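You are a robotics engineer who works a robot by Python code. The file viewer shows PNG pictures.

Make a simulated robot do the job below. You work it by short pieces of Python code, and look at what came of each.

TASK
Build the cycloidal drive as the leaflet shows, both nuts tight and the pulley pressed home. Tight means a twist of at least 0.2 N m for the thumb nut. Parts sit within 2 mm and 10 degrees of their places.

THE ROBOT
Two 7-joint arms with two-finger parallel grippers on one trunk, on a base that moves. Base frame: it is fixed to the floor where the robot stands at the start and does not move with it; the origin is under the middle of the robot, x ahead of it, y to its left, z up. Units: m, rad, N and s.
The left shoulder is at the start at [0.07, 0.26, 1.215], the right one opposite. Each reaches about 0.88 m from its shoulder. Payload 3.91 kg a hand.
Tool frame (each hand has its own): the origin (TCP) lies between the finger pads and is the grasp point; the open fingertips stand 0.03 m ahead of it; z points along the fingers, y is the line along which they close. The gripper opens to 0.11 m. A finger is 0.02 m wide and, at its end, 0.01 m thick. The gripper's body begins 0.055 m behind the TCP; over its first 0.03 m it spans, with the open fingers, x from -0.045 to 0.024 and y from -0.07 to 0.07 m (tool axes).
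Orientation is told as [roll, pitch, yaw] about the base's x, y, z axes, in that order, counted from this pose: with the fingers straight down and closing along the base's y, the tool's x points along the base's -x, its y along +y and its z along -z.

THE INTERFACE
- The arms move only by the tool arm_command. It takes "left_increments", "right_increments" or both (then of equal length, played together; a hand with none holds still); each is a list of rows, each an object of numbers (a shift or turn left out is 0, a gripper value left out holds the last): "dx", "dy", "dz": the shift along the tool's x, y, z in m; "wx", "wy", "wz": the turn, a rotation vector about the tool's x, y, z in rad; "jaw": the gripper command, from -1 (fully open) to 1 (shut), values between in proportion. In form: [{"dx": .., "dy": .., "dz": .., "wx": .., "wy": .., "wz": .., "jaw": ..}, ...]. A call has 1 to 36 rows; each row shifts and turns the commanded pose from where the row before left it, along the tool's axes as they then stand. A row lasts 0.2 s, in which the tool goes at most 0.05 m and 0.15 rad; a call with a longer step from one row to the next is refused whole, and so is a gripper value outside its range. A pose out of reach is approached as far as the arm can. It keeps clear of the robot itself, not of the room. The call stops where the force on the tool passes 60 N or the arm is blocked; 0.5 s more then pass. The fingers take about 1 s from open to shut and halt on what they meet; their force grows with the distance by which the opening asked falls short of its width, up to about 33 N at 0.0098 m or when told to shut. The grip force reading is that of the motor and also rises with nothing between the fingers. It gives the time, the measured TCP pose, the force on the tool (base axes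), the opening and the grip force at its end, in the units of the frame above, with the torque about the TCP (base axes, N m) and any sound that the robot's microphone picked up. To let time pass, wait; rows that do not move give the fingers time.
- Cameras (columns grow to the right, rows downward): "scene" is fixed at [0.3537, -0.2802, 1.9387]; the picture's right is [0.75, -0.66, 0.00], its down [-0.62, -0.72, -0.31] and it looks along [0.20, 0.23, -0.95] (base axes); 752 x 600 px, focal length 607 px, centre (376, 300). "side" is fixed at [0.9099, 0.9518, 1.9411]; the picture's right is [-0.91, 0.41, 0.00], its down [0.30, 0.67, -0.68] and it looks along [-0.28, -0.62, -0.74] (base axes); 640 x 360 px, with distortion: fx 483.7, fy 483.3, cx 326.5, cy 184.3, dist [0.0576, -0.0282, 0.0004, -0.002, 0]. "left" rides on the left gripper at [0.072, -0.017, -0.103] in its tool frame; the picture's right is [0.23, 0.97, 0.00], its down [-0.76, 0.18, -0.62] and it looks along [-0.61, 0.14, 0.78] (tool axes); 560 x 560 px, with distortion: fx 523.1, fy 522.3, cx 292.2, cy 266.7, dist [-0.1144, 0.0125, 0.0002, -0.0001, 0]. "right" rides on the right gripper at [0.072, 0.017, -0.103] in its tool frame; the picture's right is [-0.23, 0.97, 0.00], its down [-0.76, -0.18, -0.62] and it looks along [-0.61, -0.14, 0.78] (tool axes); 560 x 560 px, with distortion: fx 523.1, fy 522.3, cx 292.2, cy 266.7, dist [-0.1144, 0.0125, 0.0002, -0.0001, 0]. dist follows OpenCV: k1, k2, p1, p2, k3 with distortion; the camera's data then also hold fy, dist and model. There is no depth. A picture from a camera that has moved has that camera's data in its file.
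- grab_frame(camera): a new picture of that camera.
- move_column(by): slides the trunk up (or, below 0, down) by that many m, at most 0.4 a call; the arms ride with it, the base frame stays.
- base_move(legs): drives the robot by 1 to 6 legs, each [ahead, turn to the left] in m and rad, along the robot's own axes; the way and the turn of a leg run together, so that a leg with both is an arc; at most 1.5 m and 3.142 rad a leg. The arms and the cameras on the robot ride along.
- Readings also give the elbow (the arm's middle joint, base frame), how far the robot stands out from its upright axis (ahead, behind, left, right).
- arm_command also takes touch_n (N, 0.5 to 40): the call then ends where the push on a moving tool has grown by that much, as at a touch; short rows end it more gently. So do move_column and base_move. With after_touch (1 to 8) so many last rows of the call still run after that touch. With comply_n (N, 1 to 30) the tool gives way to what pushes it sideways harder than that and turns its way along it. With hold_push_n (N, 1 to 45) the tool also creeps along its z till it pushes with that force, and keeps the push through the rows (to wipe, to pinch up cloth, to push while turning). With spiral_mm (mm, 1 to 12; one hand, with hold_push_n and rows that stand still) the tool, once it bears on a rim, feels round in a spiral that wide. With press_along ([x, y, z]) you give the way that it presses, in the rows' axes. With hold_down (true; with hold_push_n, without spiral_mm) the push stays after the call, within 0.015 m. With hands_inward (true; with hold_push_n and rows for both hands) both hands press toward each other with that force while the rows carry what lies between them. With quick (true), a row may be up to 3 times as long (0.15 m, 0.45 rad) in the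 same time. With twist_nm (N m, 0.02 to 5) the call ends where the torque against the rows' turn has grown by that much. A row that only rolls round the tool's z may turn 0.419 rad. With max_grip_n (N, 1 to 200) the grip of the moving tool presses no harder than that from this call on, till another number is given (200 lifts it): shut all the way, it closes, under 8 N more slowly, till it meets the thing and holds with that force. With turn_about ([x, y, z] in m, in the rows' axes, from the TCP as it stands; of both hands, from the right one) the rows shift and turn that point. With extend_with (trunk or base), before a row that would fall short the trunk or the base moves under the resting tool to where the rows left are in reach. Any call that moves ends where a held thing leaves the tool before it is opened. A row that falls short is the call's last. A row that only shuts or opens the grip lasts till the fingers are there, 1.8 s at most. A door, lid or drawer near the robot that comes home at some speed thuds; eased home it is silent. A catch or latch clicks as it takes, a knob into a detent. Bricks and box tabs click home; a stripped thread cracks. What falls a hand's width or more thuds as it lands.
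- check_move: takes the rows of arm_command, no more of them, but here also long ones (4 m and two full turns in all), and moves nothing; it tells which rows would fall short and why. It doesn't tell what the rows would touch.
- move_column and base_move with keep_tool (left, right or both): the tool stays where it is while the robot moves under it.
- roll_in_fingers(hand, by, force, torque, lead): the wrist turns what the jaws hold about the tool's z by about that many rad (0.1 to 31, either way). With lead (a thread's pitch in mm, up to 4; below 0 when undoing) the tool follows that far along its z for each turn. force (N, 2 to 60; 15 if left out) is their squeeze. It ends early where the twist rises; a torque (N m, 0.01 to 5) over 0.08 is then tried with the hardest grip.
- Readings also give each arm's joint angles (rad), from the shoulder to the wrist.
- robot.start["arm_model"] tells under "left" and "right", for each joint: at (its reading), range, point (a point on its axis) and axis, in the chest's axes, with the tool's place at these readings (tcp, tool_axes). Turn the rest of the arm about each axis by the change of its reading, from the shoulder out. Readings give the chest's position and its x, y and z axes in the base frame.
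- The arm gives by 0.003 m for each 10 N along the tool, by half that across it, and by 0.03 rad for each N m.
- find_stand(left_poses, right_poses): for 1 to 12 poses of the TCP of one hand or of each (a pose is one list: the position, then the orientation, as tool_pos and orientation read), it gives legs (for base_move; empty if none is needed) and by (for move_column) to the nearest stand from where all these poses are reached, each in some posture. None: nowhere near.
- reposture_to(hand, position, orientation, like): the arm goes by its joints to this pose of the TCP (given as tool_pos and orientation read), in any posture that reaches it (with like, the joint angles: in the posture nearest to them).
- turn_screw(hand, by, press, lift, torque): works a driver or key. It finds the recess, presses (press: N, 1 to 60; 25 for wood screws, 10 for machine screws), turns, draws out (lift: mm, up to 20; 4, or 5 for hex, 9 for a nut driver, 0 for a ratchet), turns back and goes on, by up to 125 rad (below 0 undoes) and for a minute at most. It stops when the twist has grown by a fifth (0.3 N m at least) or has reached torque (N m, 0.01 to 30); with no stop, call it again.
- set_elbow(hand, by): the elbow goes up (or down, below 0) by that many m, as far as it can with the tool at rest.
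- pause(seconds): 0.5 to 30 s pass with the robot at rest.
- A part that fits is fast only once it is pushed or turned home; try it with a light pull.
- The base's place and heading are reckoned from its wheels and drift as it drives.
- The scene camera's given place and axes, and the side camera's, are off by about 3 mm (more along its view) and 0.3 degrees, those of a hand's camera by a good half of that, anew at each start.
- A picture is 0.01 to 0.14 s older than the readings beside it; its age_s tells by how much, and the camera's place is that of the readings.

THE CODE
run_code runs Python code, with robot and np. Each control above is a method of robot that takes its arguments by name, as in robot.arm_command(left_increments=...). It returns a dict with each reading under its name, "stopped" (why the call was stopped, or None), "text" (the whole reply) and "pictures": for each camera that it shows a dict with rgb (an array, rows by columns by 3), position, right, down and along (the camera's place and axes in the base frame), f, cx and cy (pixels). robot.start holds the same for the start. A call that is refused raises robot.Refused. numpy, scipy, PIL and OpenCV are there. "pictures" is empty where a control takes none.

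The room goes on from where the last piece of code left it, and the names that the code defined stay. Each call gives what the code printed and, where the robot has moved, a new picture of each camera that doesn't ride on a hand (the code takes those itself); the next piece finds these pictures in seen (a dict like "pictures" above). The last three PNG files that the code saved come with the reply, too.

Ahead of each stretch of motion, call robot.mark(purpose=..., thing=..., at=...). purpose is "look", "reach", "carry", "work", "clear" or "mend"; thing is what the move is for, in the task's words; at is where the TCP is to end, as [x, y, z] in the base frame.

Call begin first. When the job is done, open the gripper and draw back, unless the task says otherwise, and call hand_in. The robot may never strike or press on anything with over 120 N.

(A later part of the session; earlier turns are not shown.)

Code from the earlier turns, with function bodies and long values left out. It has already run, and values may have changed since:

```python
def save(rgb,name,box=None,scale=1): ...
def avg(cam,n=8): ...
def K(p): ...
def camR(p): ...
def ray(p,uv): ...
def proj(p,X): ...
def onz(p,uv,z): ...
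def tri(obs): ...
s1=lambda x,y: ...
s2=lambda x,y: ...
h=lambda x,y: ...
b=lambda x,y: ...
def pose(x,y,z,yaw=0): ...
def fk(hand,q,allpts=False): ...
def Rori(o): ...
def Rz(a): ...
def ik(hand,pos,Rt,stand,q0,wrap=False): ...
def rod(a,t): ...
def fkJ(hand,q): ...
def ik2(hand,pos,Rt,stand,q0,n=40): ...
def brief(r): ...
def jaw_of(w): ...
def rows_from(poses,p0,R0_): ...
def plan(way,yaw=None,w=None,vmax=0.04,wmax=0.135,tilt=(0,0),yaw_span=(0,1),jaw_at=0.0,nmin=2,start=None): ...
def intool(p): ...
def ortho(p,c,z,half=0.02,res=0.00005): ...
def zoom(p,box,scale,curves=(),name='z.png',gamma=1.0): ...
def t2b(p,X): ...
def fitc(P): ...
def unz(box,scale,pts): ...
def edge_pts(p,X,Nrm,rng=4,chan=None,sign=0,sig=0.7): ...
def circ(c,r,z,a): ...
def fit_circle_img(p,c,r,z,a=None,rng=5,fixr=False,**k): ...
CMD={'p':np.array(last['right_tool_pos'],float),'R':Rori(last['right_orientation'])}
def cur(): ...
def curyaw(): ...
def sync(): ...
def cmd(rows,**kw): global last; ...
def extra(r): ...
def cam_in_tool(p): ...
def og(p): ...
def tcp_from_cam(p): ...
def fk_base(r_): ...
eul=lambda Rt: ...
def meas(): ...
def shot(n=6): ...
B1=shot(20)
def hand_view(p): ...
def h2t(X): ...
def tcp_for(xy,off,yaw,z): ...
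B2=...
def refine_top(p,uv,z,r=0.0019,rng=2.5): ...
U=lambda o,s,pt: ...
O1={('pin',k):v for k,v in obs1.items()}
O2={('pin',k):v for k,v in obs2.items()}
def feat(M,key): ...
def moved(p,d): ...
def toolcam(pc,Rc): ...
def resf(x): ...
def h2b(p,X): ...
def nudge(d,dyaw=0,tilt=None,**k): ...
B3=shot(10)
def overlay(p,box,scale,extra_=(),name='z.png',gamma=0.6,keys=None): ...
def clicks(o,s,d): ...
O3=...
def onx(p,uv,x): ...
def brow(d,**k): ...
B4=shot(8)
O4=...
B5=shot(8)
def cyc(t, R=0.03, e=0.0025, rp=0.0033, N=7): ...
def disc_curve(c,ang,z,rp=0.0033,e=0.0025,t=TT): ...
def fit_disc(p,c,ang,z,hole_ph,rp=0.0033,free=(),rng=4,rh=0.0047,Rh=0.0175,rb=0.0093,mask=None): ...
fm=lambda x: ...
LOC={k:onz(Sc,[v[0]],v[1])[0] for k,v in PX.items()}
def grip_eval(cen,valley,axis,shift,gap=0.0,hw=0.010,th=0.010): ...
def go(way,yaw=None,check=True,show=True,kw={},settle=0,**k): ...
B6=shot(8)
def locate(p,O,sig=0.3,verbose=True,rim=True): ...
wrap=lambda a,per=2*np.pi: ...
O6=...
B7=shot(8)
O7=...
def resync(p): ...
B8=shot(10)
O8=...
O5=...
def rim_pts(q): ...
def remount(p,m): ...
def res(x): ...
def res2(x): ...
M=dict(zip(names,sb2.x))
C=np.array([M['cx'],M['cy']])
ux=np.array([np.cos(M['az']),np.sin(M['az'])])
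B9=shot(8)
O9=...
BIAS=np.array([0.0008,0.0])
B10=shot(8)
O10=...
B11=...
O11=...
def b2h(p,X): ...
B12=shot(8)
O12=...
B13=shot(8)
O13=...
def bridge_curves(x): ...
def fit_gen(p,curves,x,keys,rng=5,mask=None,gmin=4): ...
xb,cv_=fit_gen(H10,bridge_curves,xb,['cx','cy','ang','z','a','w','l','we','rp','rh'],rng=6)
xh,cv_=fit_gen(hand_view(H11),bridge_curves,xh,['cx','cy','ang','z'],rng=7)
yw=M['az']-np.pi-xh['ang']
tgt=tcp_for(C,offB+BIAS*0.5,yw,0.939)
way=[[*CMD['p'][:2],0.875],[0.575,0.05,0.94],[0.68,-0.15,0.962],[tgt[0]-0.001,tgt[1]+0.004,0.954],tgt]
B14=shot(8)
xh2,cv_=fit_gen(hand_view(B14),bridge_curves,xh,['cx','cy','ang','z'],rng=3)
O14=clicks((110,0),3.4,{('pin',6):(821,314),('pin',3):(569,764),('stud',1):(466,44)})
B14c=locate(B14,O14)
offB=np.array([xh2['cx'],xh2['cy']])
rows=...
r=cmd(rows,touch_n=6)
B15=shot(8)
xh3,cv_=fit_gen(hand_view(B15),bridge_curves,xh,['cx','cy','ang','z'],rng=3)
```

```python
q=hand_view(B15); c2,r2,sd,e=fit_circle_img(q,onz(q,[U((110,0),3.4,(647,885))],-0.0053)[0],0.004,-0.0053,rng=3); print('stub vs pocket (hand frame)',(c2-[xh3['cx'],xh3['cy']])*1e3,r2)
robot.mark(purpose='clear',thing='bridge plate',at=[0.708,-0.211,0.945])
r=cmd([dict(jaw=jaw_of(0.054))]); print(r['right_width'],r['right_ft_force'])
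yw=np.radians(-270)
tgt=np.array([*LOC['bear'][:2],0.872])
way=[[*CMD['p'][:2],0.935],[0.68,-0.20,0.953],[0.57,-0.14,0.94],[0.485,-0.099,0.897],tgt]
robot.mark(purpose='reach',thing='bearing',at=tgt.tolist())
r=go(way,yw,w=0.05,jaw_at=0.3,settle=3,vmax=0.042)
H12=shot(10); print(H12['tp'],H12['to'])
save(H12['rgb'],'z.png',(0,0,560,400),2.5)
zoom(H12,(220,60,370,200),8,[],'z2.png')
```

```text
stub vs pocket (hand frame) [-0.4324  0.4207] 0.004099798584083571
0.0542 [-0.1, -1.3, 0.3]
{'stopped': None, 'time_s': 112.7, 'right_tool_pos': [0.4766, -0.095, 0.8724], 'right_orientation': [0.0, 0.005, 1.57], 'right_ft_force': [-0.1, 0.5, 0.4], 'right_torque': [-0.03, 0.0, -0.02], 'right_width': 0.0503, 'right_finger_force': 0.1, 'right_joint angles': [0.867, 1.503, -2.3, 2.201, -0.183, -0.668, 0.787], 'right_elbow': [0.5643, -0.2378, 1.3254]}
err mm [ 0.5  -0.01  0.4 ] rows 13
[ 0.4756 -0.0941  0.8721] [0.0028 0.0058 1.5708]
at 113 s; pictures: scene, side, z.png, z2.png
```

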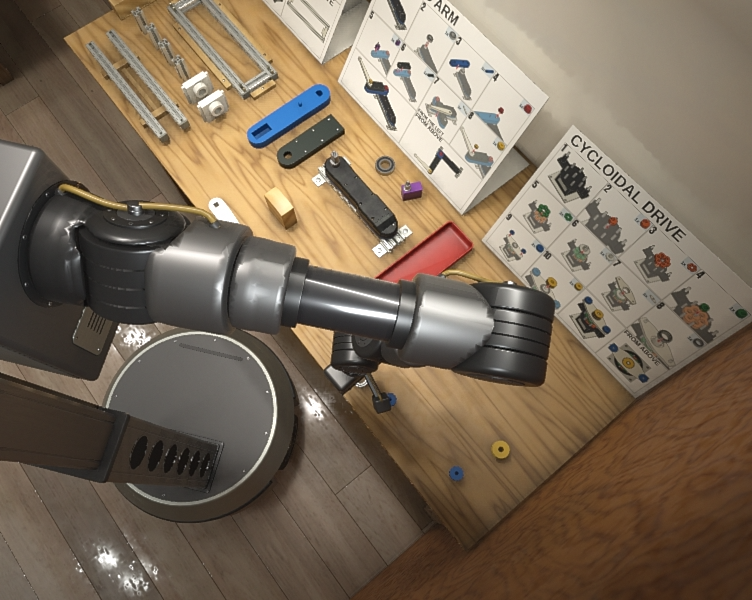

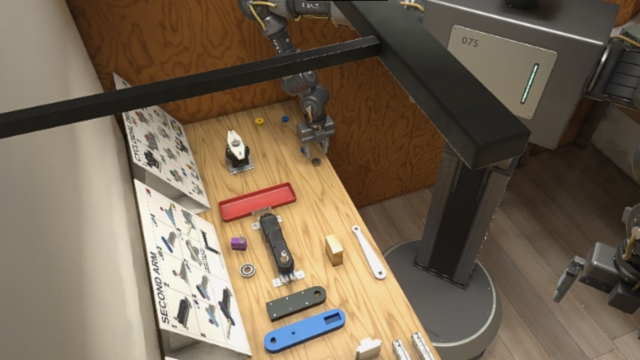

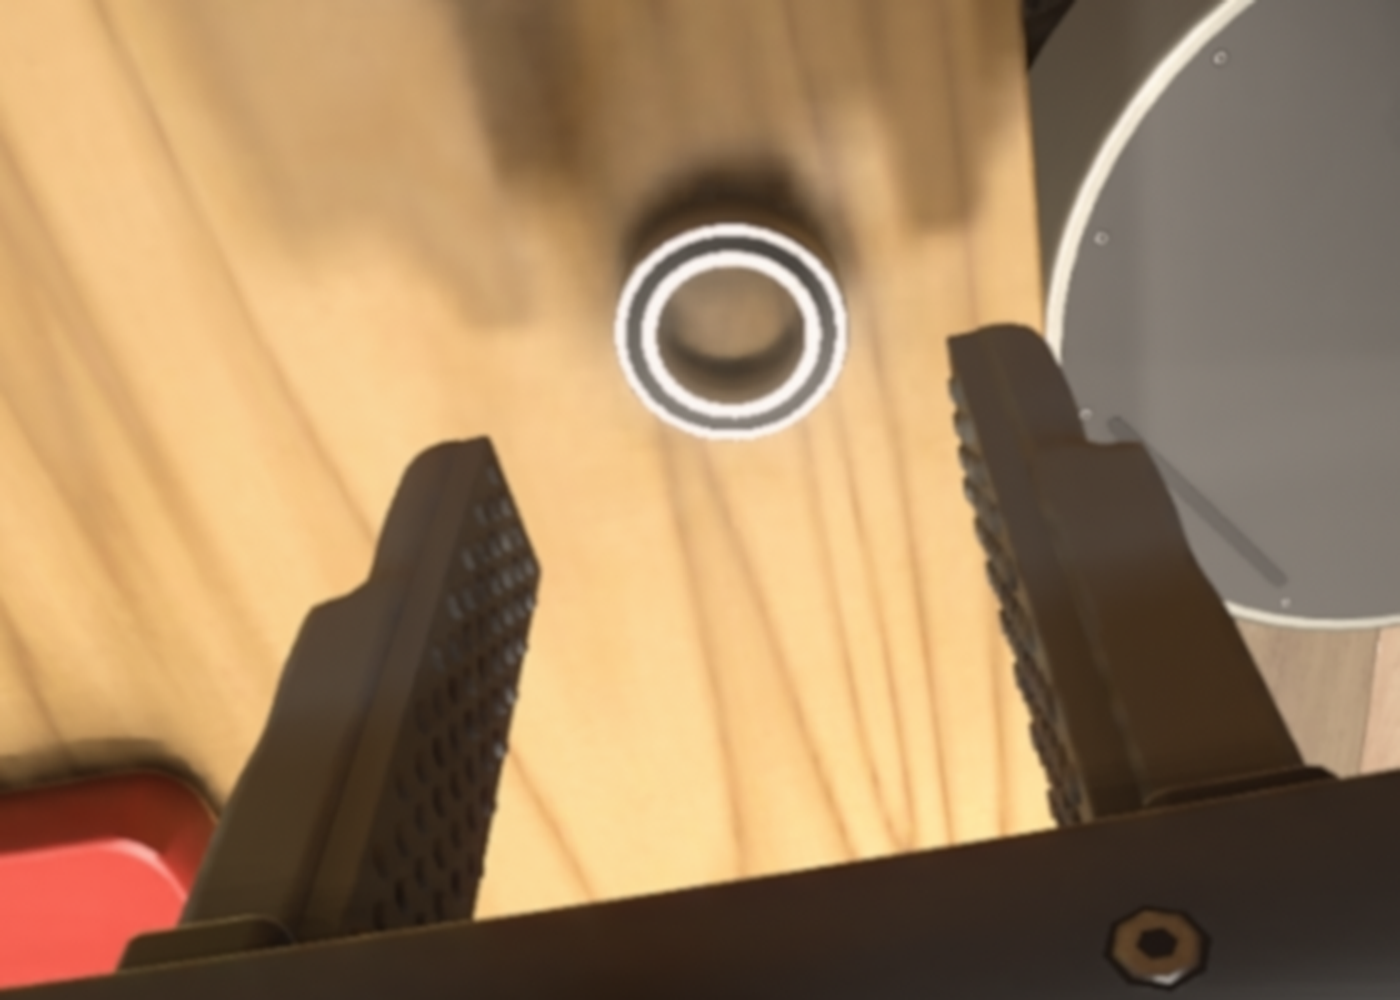

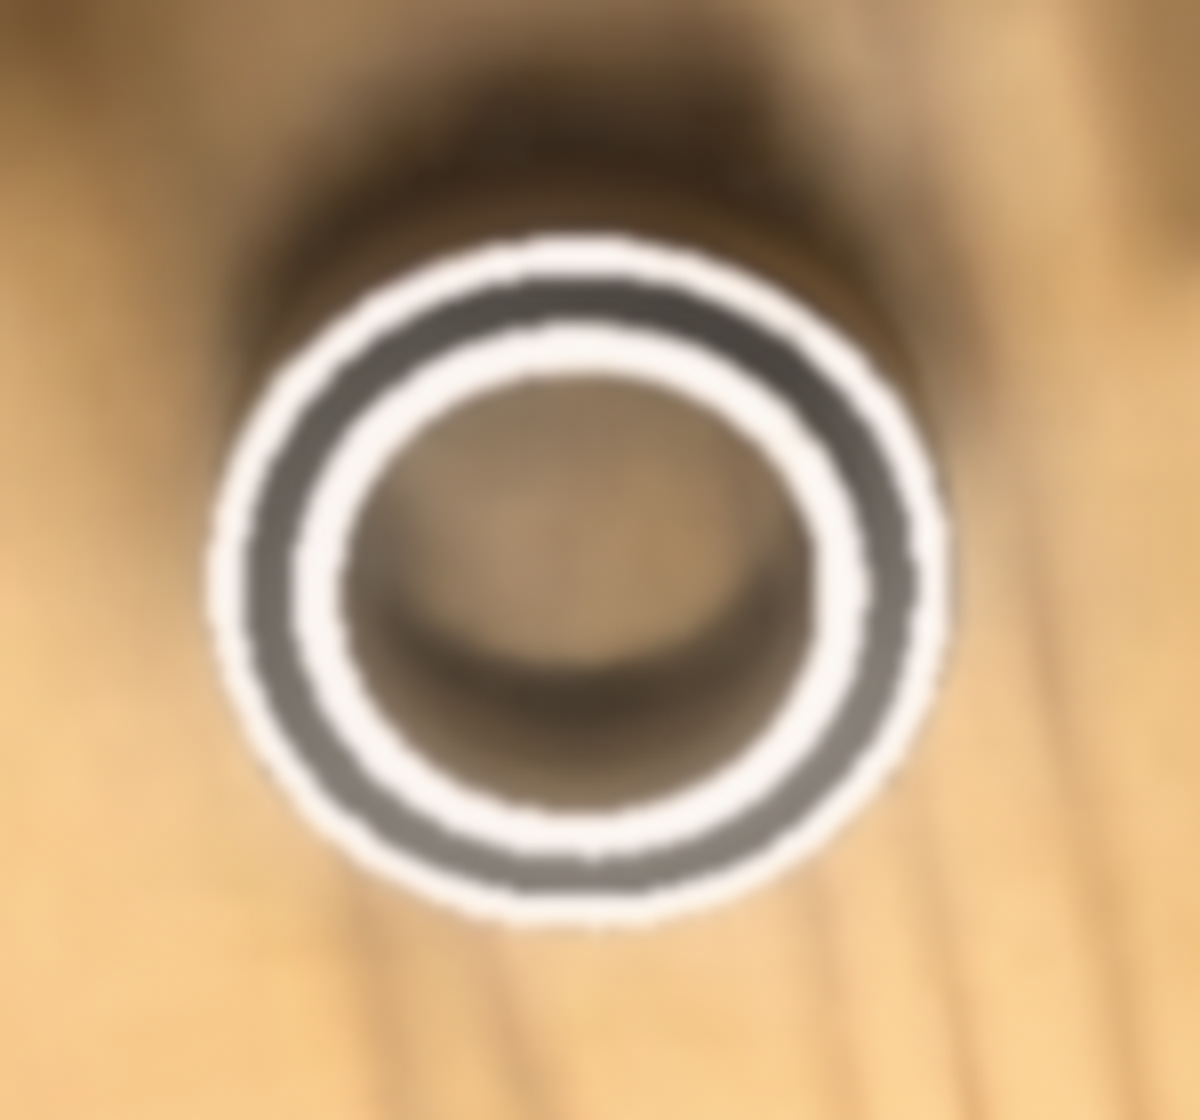

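```python
for z in (0.807,0.810,0.812):
    c0=onz(H12,[U((220,60),8,(580,590))],z)[0]
    co,ro,sd,e=fit_circle_img(H12,c0,0.016,z,rng=3,chan=(0,0,1),sign=-1); ci,ri,sd2,e2=fit_circle_img(H12,c0,0.0102,z,rng=2.5,chan=(0,0,1),sign=1)
    print(z,co*1e3,ro*1e3,ci*1e3,ri*1e3)
    if z==0.810: cb,rb_o,rb_i=(co+ci)/2,ro,ri
a=np.arange(0,6.28,.1)
zoom(H12,(230,60,360,190),9,[proj(H12,circ(cb,rb_o,0.800,a)[0]),proj(H12,circ(cb,rb_i,0.800,a)[0])],'z2.png',gamma=0.5)
```

```text
0.807 [476.2075 -93.5986] 15.986334834847536 [476.1869 -93.5857] 10.278216836463772
0.81 [475.9078 -94.8921] 15.70024705584681 [475.8862 -94.8795] 10.096633039998826
0.812 [475.7035 -95.7556] 15.513251346273858 [475.6844 -95.7431] 9.974626309542884
at 113 s; pictures: z2.png
```

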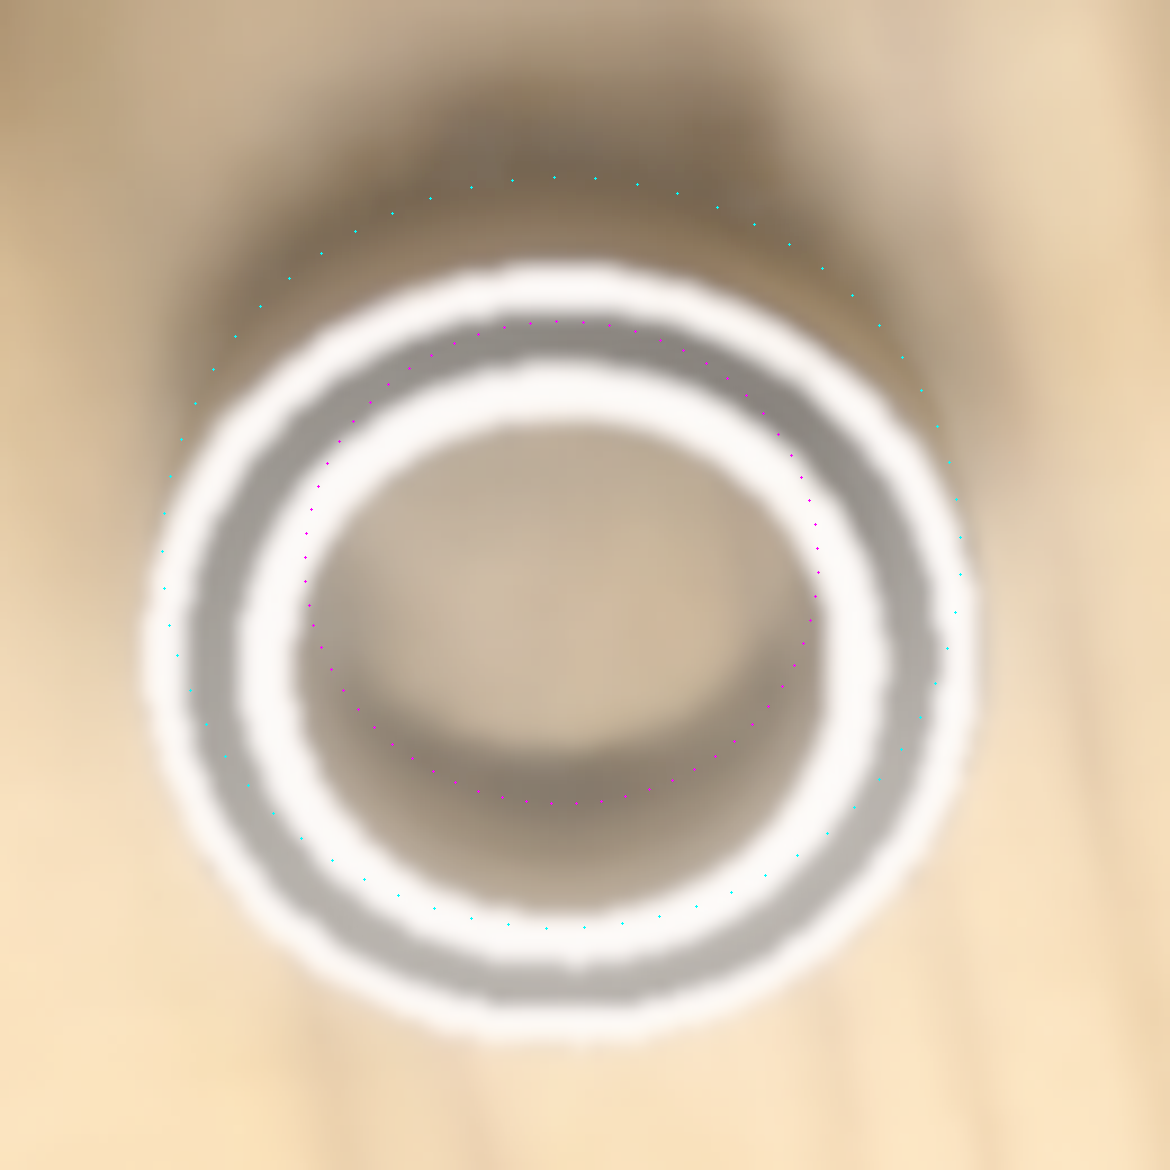

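```python
yw=curyaw(); d=tcp_for(cb,(-0.0005,0.0005),yw,0)-H12['tp']; d[2]=0.8342-(H12['tp'][2]+H12['rd'][2])/2; print(d)
resync(H12)
robot.mark(purpose='reach',thing='bearing',at=(CMD['p']+d).tolist())
rows,yy=plan([CMD['p']+d],yw,vmax=0.013,w=0.042,tilt=(0,-0.003))
r=cmd(rows+[{},dict(jaw=1.0)],max_grip_n=22); brief(r)
H13=shot(8); print(H13['tp'],H13['to']); q=hand_view(H13)
for z in (-0.023,-0.024,-0.025,-0.026):
    co,ro,sd,e=fit_circle_img(q,(-.0005,.0005),0.0158,z,rng=5,chan=(0,0,1),sign=-1); ci,ri,sd2,e2=fit_circle_img(q,co,0.0102,z,rng=3,chan=(0,0,1),sign=1)
    print(z,co*1e3,ro*1e3,ci*1e3,ri*1e3)
zoom(H13,(190,100,410,290),6,[e,e2],'z2.png',gamma=0.7)
```

```text
[-0.0002 -0.0013 -0.0381]
{'stopped': None, 'time_s': 115.2, 'right_tool_pos': [0.4763, -0.0969, 0.8346], 'right_orientation': [0.008, -0.002, 1.571], 'right_ft_force': [0.6, 0.4, 0.6], 'right_torque': [-0.02, 0.02, 0.0], 'right_width': 0.0304, 'right_finger_force': 19.2, 'right_joint angles': [0.653, 1.412, -2.154, 2.079, -0.099, -0.625, 0.773], 'right_elbow': [0.5742, -0.2274, 1.292]}
[ 0.4764 -0.097   0.8334] [ 0.0093 -0.0019  1.5717]
-0.023 [-1.3138  0.5831] 15.69920315285737 [-1.369   0.3947] 10.110127962973145
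-0.024 [-1.8998  0.7218] 15.825982293666888 [-1.9576  0.527 ] 10.188815678525195
-0.025 [0.174  0.9969] 14.980008933010879 [-2.5431  0.6629] 10.271281417486422
-0.026 [-0.2391  0.9027] 15.23050101705652 [-3.1301  0.8004] 10.349382653456804
at 115 s; pictures: scene, side, z2.png
```

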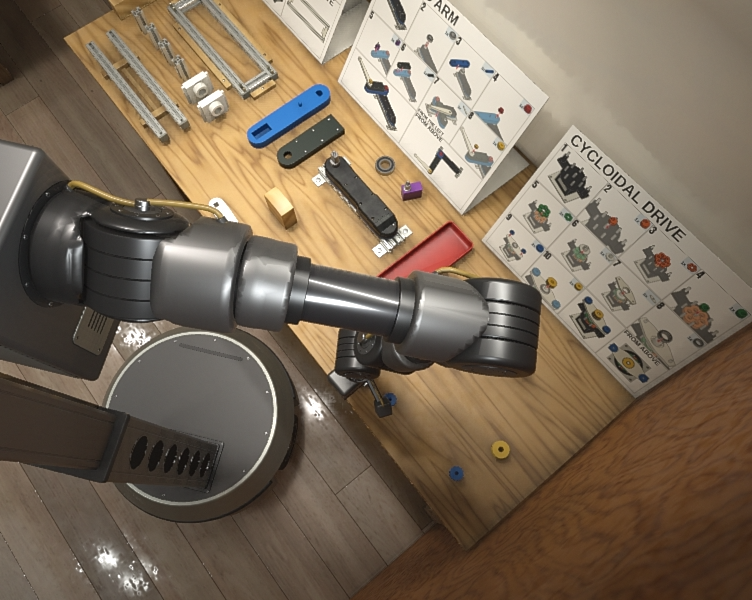

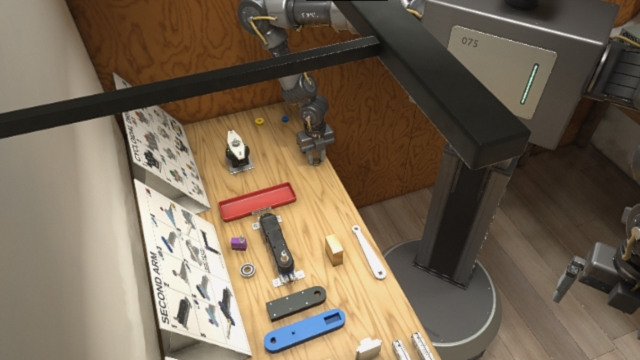

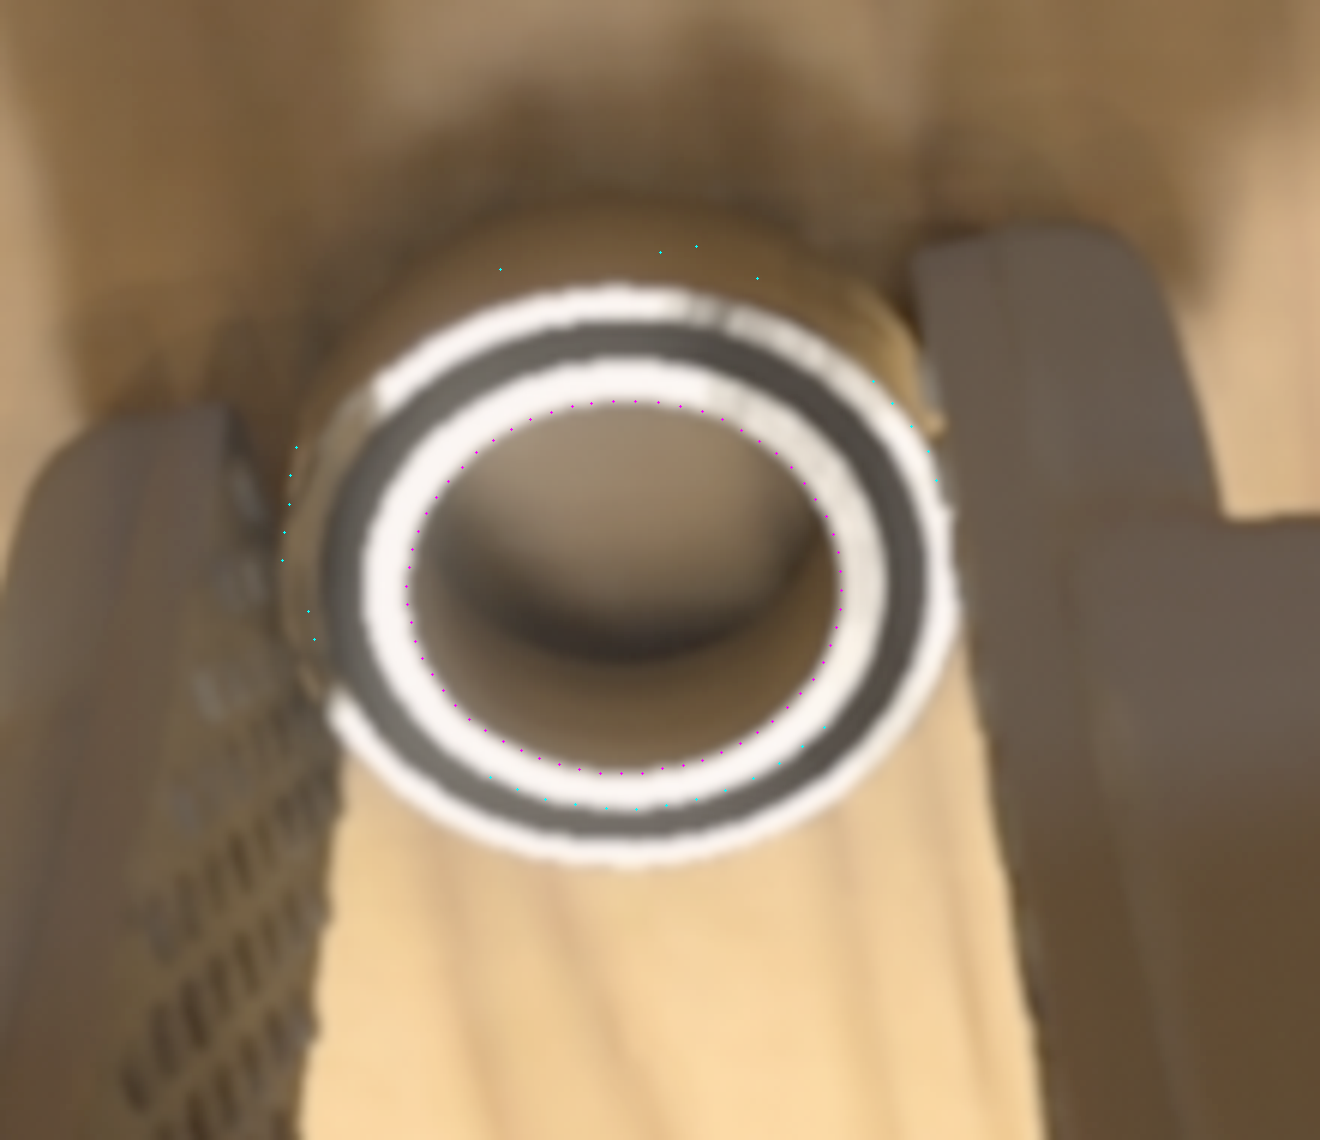

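```python
offR=np.array([-0.0018,0.00055]); zRt=-0.0238
yw=np.radians(-270)
tgt=tcp_for(C+[0.0004,0.0003],offR+BIAS,yw,0.930)
way=[[*CMD['p'][:2],0.87],[0.56,-0.135,0.935],[0.68,-0.196,0.958],[tgt[0],tgt[1],0.946],tgt]
robot.mark(purpose='carry',thing='bearing',at=tgt.tolist())
r=go(way,yw,settle=4,vmax=0.04,tilt=(0.006,-0.002))
B16=shot(8); print(B16['tp'],B16['to']); q=hand_view(B16)
co,ro,sd,e=fit_circle_img(q,offR,0.0158,zRt,rng=2); ci,ri,sd2,e2=fit_circle_img(q,offR,0.0102,zRt,rng=2); print(co*1e3,ro*1e3,ci*1e3,ri*1e3)
xB=dict(xb); xB.update(cx=C[0],cy=C[1],ang=M['az'],z=0.8859,a=.02,w=.022,l=.066,we=.009)
overlay(B16,(110,0,490,370),3.4,[proj(B16,bridge_curves(xB)[0])],gamma=0.8)
```

```text
{'stopped': None, 'time_s': 118.3, 'right_tool_pos': [0.7102, -0.2036, 0.9279], 'right_orientation': [0.008, -0.002, 1.571], 'right_ft_force': [0.2, -0.1, 0.0], 'right_torque': [-0.03, 0.0, 0.02], 'right_width': 0.0304, 'right_finger_force': 19.3, 'right_joint angles': [0.848, 1.627, -1.653, 1.546, -0.775, 0.061, 0.567], 'right_elbow': [0.5504, -0.2525, 1.36]}
err mm [ 2.12 -1.37 -2.1 ] rows 15
[ 0.7091 -0.2029  0.9298] [ 0.0088 -0.0027  1.5713]
[-1.76    0.6163] 15.68342643265273 [-1.7766  0.5281] 10.187373078481631
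at 118 s; pictures: scene, side, z.png
```

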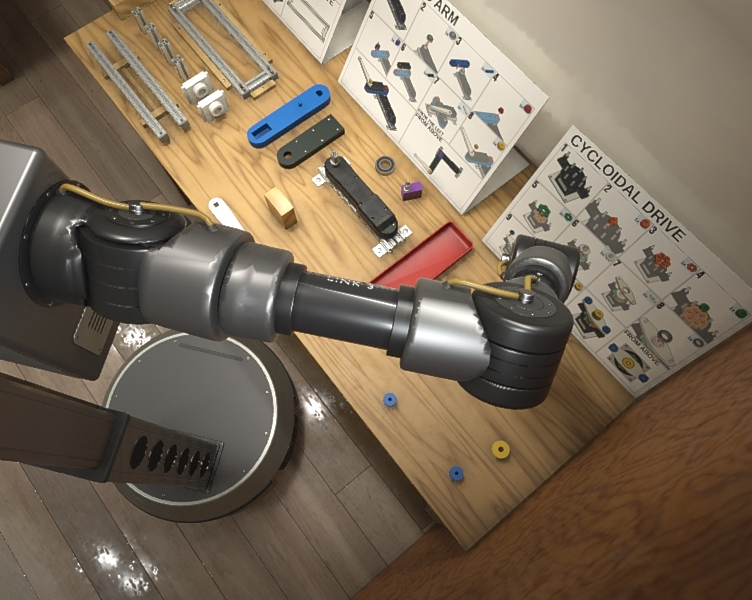

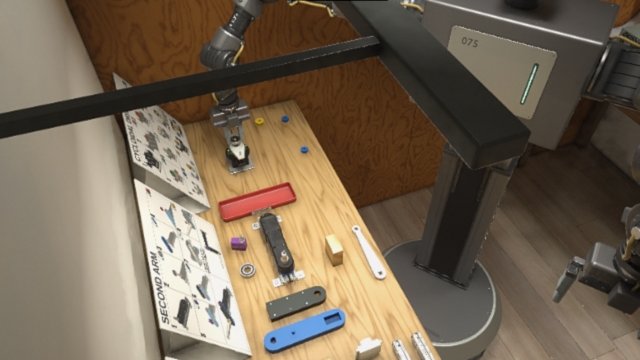

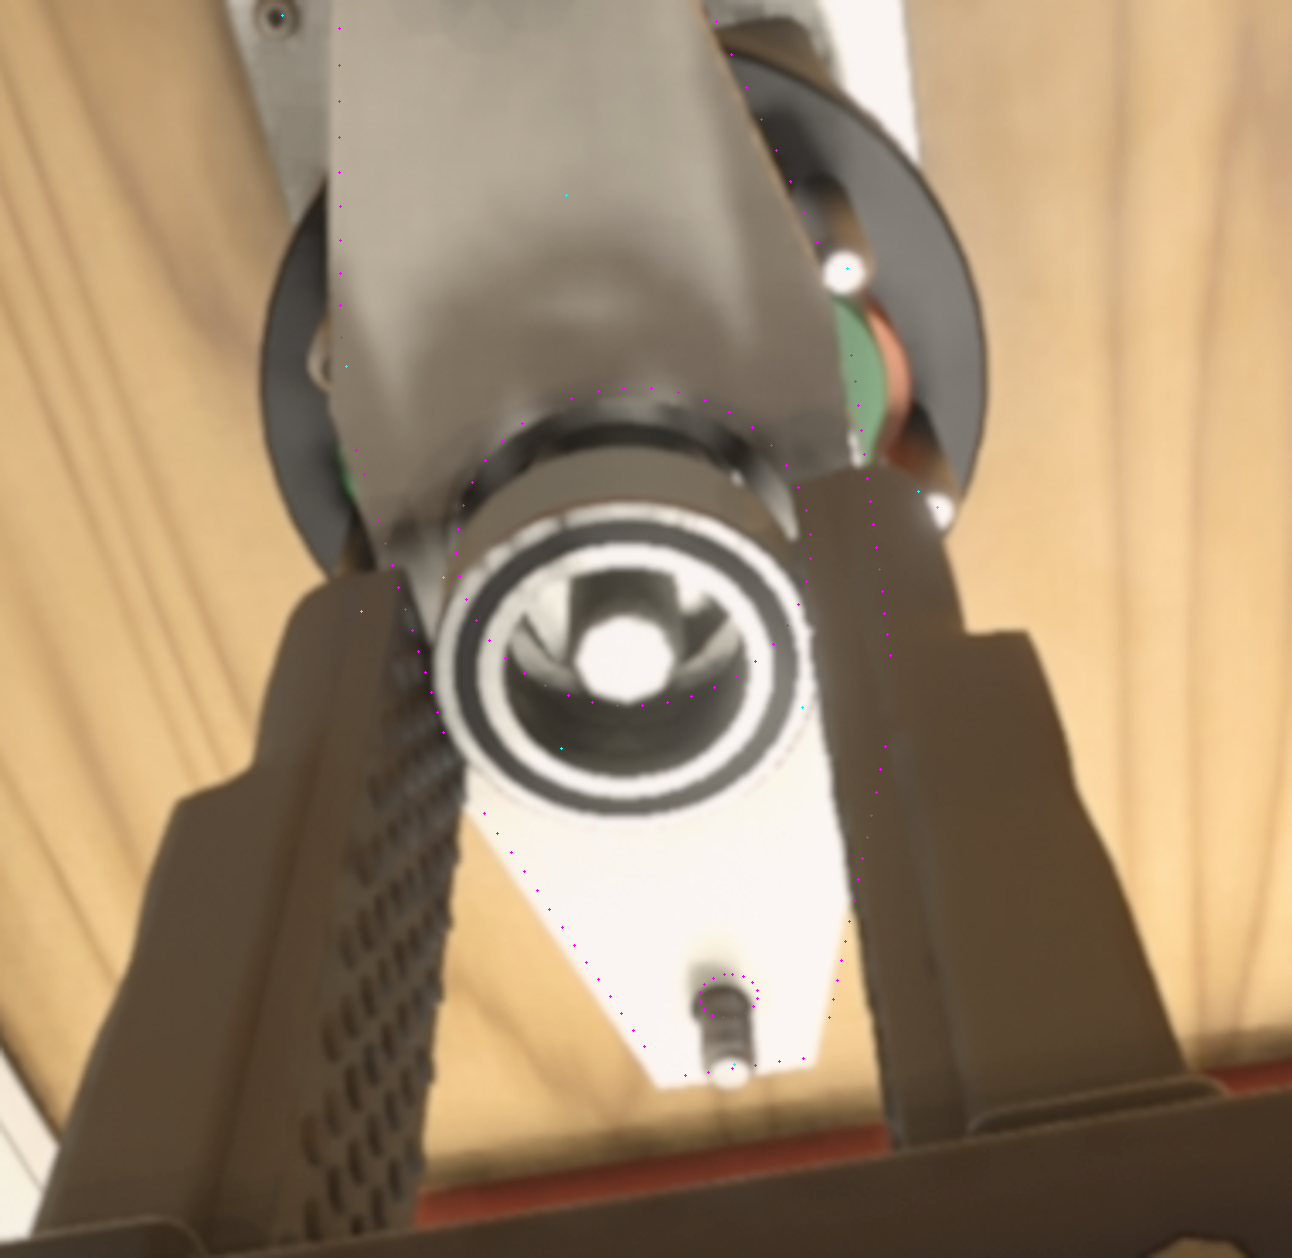

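```python
def m16(e):
    X=onz(hand_view(B16),e,zRt); 
    return (np.linalg.norm(X[:,:2]-offR,axis=1)>0.019)&((e[:,1]<112)|((e[:,1]>238)&(e[:,0]<365)))&~((np.abs(e[:,0]-323)<14)&(e[:,1]>280))
xB2,cv_=fit_gen(B16,bridge_curves,xB,['cx','cy','ang','z'],rng=6,mask=m16); print(fm(xB2))
O16=clicks((110,0),3.4,{('pin',6):(843,272),('stud',-1):(729,1073),('scr',1,1):(277,16)})
B16c=locate(B16,O16); xB3,_=fit_gen(B16c,bridge_curves,xB,['cx','cy','ang','z'],rng=4,mask=m16); print(fm(xB3))
zs_=xB2['z']+0.0164
c2,r2,sd,e=fit_circle_img(B16,onz(B16,[U((110,0),3.4,(625,659))],zs_)[0],0.004,zs_,rng=3); print('stub',c2*1e3,r2*1e3)
br=h2b(B16,[*offR,zRt-0.010])[0]; print('bearing bottom',br*1e3,'to pocket',(br[:2]-[xB2['cx'],xB2['cy']])*1e3,'to stub',(br[:2]-c2)*1e3, 'gap to bridge top',br[2]-xB2['z'])
print('by pins',(h2b(B16c,[*(offR+BIAS),zRt-0.010])[0]-[*C,0])*1e3)
zoom(B16,(110,0,490,370),3.4,[cv_,e],gamma=0.8)
```

```text
{'cx': 708.94, 'cy': -201.79, 'ang': -92.19, 'z': 887.59, 'a': 20.0, 'w': 22.0, 'l': 66.0, 'we': 9.0, 'rp': 16.24, 'rh': 3.23, 'med': 0.12}
d [-0.5164  0.1336 -1.1841 -0.2196 -0.3806  1.4926] res [ 0.   0.   0.  -0.4 -0.1  0. ] rim 60 
tcp [ 708.5384 -202.7734  928.6658] [ 0.0084 -0.0025  1.5728] cmd [ 708.0817 -202.2307  930.    ] [ 0.006  -0.002   1.5708]
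{'cx': 708.44, 'cy': -201.66, 'ang': -92.11, 'z': 886.39, 'a': 20.0, 'w': 22.0, 'l': 66.0, 'we': 9.0, 'rp': 16.24, 'rh': 3.23, 'med': 0.12}
stub [ 709.3026 -201.411 ] 4.0396493878343955
bearing bottom [ 709.3072 -201.0154  896.0513] to pocket [0.3669 0.774 ] to stub [0.0045 0.3956] gap to bridge top 0.008463928477754346
by pins [  0.5708  -0.1582 894.865 ]
at 118 s; pictures: z.png
```

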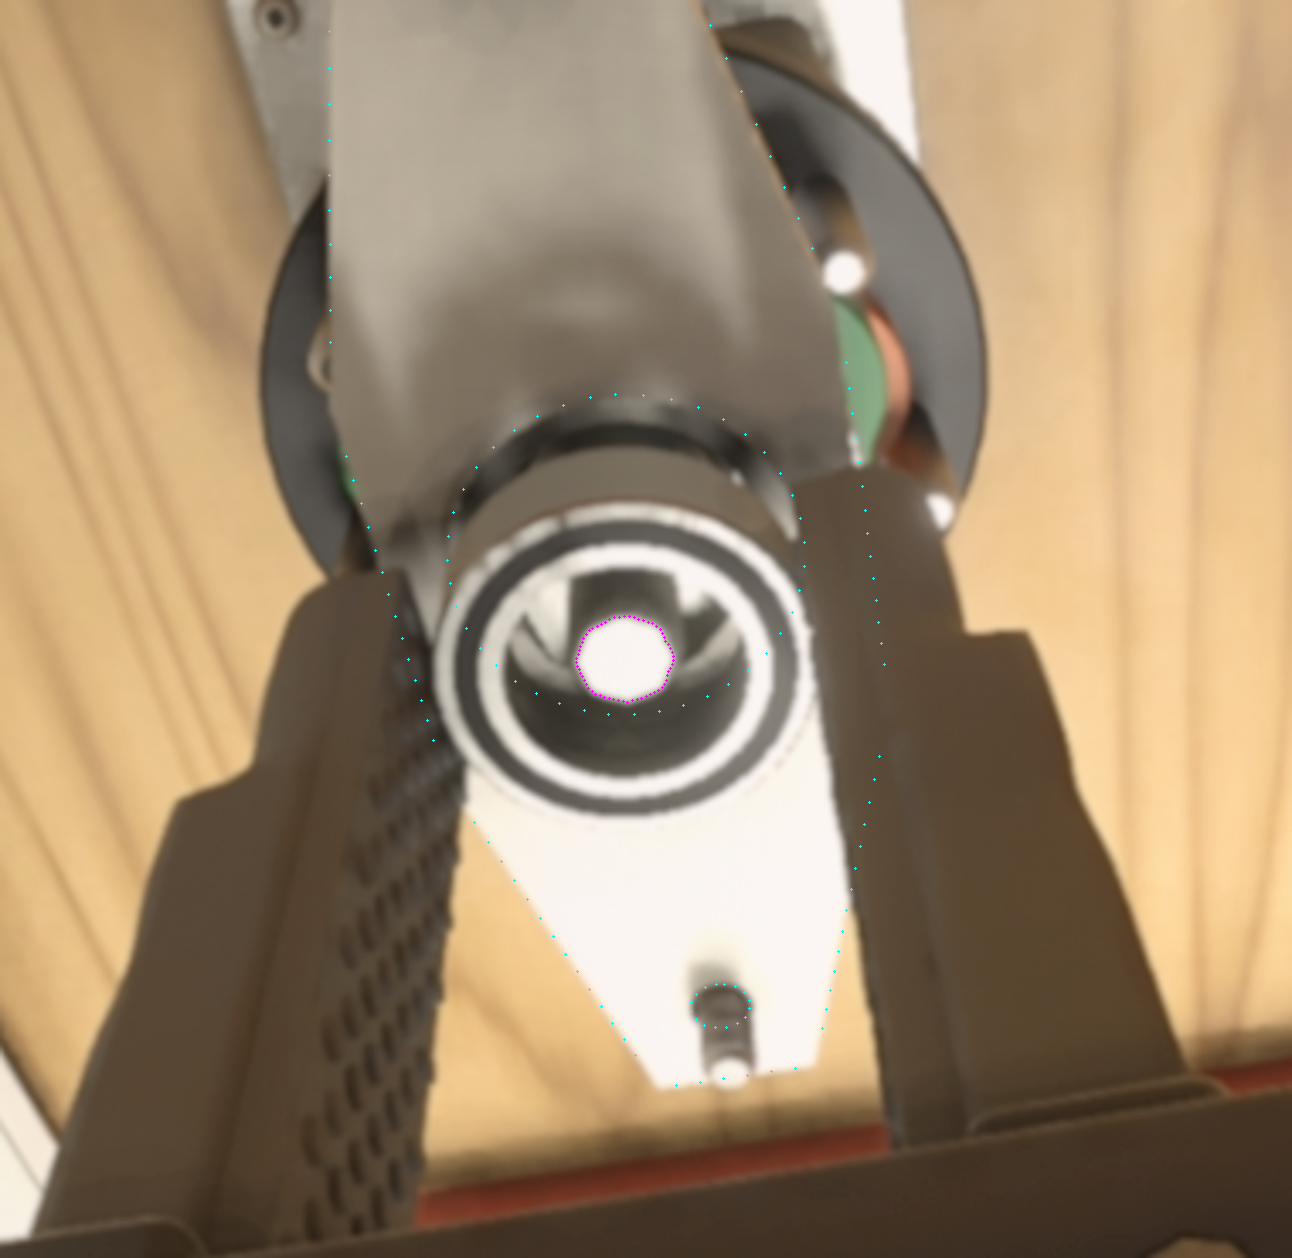

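```python
robot.mark(purpose='carry',thing='bearing',at=[0.708,-0.2028,0.916])
rows=[brow([-0.0004,-0.0005,-0.002])]+[brow([0,0,-0.001])]*15
r=cmd(rows,touch_n=6); brief(r)
B17=shot(8); print(B17['tp'],B17['to']); q=hand_view(B17)
co,ro,sd,e=fit_circle_img(q,offR,0.0158,zRt,rng=2); ci,ri,sd2,e2=fit_circle_img(q,offR,0.0102,zRt,rng=2); print(co*1e3,ro*1e3,ci*1e3,ri*1e3)
def m17(e):
    X=onz(hand_view(B17),e,zRt); return (np.linalg.norm(X[:,:2]-offR,axis=1)>0.021)&((e[:,1]<128)|((e[:,1]>250)&(e[:,0]<365)))&~((np.abs(e[:,0]-330)<14)&(e[:,1]>295))
xB4,cv_=fit_gen(B17,bridge_curves,xB2,['cx','cy','ang','z'],rng=6,mask=m17); print(fm(xB4))
br=h2b(B17,[*offR,zRt-0.010])[0]; print((br-[xB4['cx'],xB4['cy'],xB4['z']])*1e3)
zoom(B17,(110,0,490,370),3.4,[cv_],gamma=0.8)
```

```text
{'stopped': None, 'time_s': 121.7, 'right_tool_pos': [0.7089, -0.2037, 0.9151], 'right_orientation': [0.005, 0.001, 1.57], 'right_ft_force': [0.9, 0.5, 4.8], 'right_torque': [-0.03, -0.09, 0.0], 'right_width': 0.0305, 'right_finger_force': 19.4, 'right_joint angles': [0.822, 1.6, -1.672, 1.522, -0.726, 0.061, 0.572], 'right_elbow': [0.5614, -0.2487, 1.3538]}
[ 0.7083 -0.2034  0.9147] [ 0.0048 -0.0001  1.5724]
[-1.7084  0.5944] 15.678546218845339 [-1.85    0.5365] 10.254055531992403
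{'cx': 708.12, 'cy': -202.5, 'ang': -92.2, 'z': 886.1, 'a': 20.0, 'w': 22.0, 'l': 66.0, 'we': 9.0, 'rp': 16.24, 'rh': 3.23, 'med': 0.11}
[ 0.5591  0.9469 -5.1766]
at 122 s; pictures: scene, side, z.png
```

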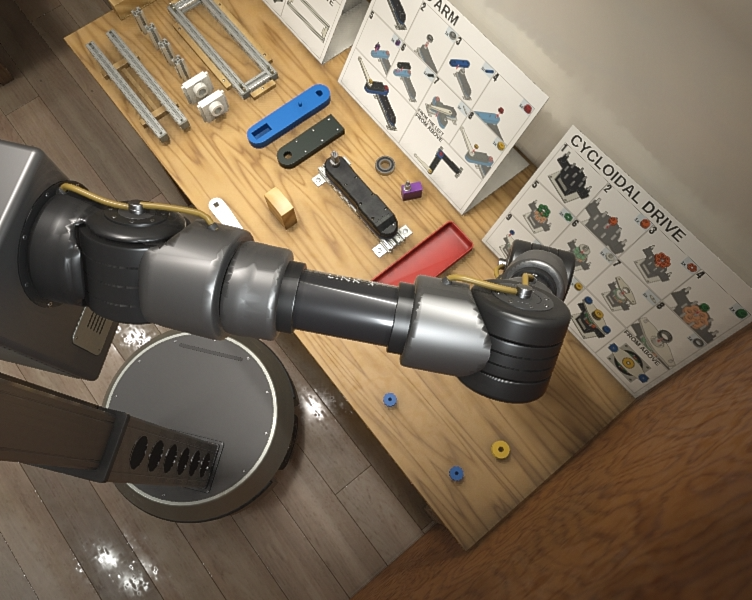

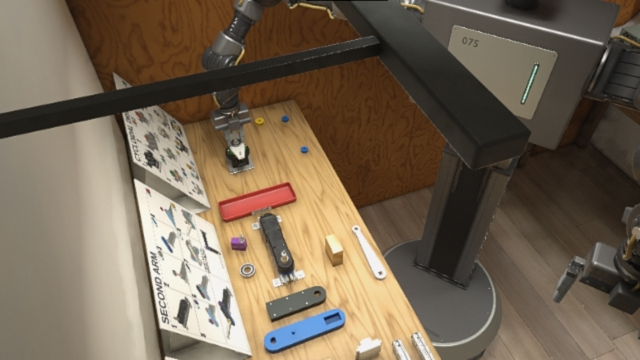

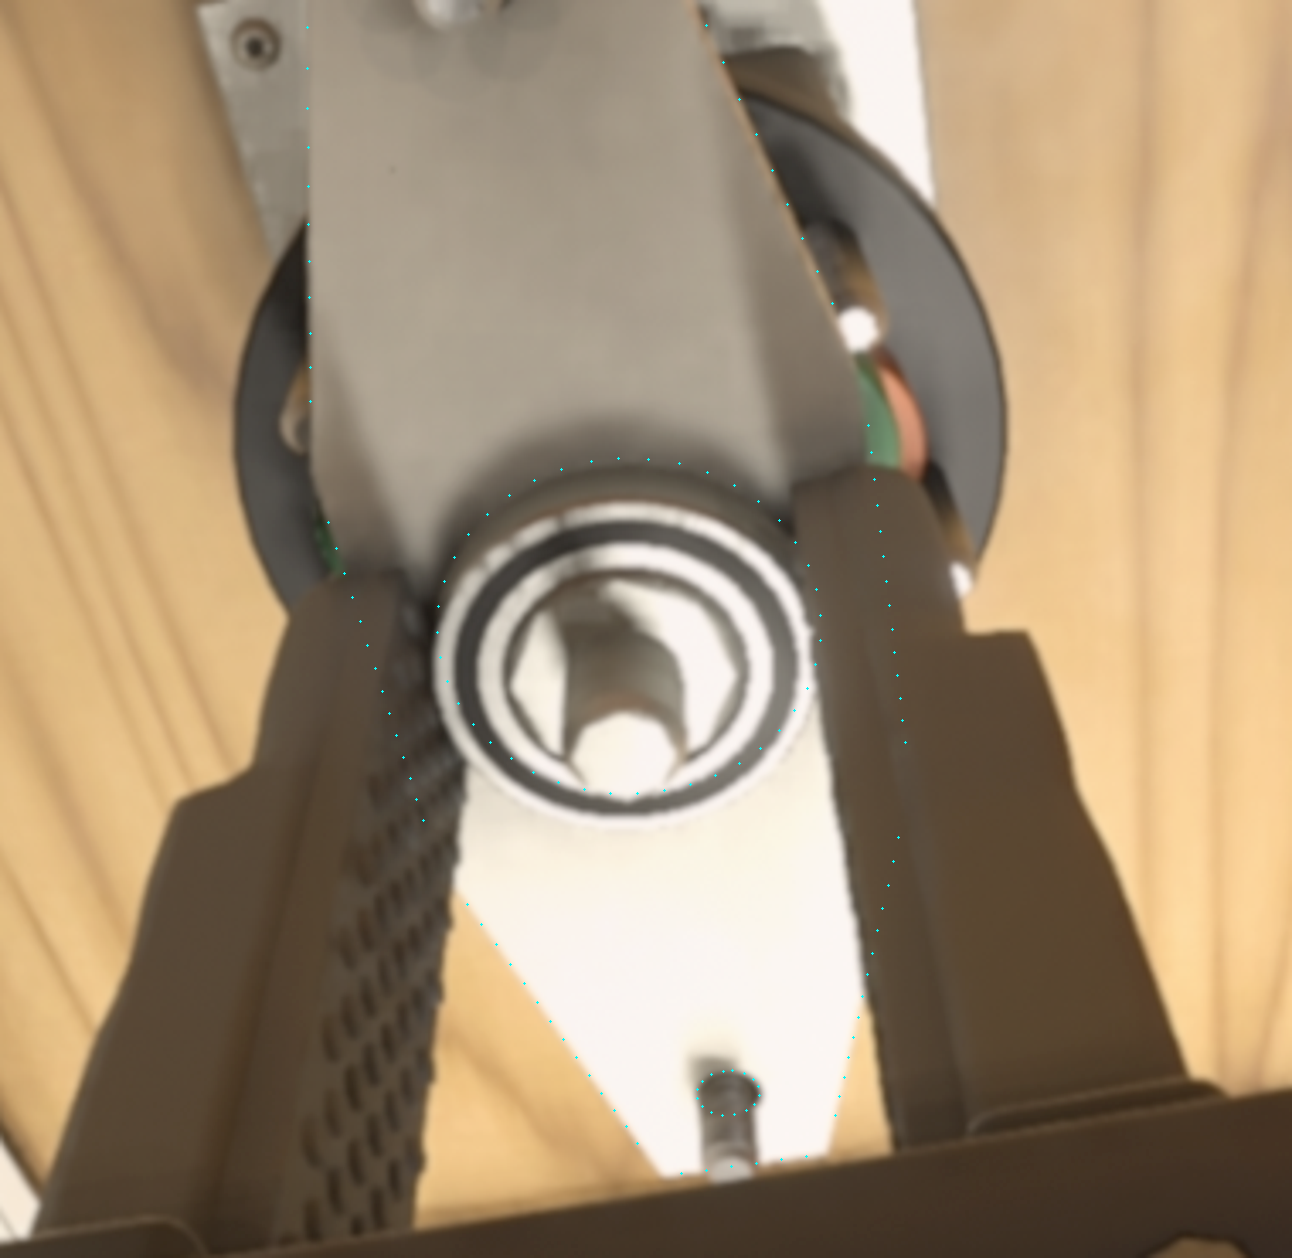

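```python
ALL=[(B1,O1),(B2,O2),(B3,O3),(B4,O4),(B5,O5),(B6,O6),(B7,O7),(B8,O8),(B9,O9),(B10,O10),(B11,O11),(B12,O12),(B13,O13),(B14,O14),(B16,O16)]
A_=[];b_=[]
for p,O in ALL:
    q=locate(p,O,verbose=False); Rm=Rz(q['to'][2]+np.pi)[:2,:2]
    A_.append(np.c_[Rm,np.eye(2)]); b_.append((p['rd']-q['tp'])[:2])
A_=np.vstack(A_); b_=np.concatenate(b_); sol=np.linalg.lstsq(A_,b_,rcond=None)[0]; print('axis in hand, world offset',sol*1e3,'sd',np.std(A_@sol-b_)*1e3)
robot.mark(purpose='clear',thing='bearing',at=[0.708,-0.203,0.945])
r=cmd([brow([0,0,0.001],jaw=jaw_of(0.042)),{},{}]); print(r['right_width'],r['right_ft_force'],r['right_tool_pos'])
B18=shot(6); zoom(B18,(110,0,490,370),3.4,[],'z3.png',gamma=0.8)
ci,ri,sd2,e2=fit_circle_img(hand_view(B18),offR,0.0102,zRt-0.001,rng=5); print(ci*1e3,ri*1e3)
if r['right_width']>0.036:
    CMD['p']=(B18['tp']+B18['rd'])/2
    yw=np.radians(-175)
    tgt=np.array([*LOC['nut1'][:2],0.875])
    way=[[*CMD['p'][:2],0.938],[0.68,-0.198,0.953],[0.58,-0.18,0.94],[0.50,-0.163,0.90],tgt]
    robot.mark(purpose='reach',thing='first thumb nut',at=tgt.tolist())
    r=go(way,yw,w=0.042,jaw_at=0.0,settle=3,vmax=0.042,yaw_span=(0.08,0.95),wmax=0.148)
    H14=shot(10); print(H14['tp'],H14['to'])
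    zoom(H14,(220,60,370,200),8,[],'z2.png',gamma=0.7)
```

```text
axis in hand, world offset [ 0.3321  0.376   0.8375 -0.3011] sd 0.5590832958536611
0.0436 [1.3, -0.1, 0.7] [0.7095, -0.2044, 0.913]
[-2.1856  0.6515] 11.00430456580098
{'stopped': 'stopped in row 4 (right hand): the held thing left the tool; the commanded pose is now the measured one', 'time_s': 124.3, 'right_tool_pos': [0.7016, -0.2013, 0.9451], 'right_orientation': [0.009, -0.004, 1.678], 'right_ft_force': [0.2, -0.4, 0.2], 'right_torque': [0.03, 0.03, 0.0], 'right_width': 0.0415, 'right_finger_force': 0.1, 'right_joint angles': [0.834, 1.676, -1.611, 1.62, -0.801, 0.042, 0.476], 'right_elbow': [0.5399, -0.2605, 1.3768]}
err mm [209.52 -39.83  70.1 ] rows 18
[ 0.7001 -0.2011  0.9447] [ 0.0081 -0.0048  1.68  ]
at 124 s; pictures: scene, side, z3.png, z2.png
```

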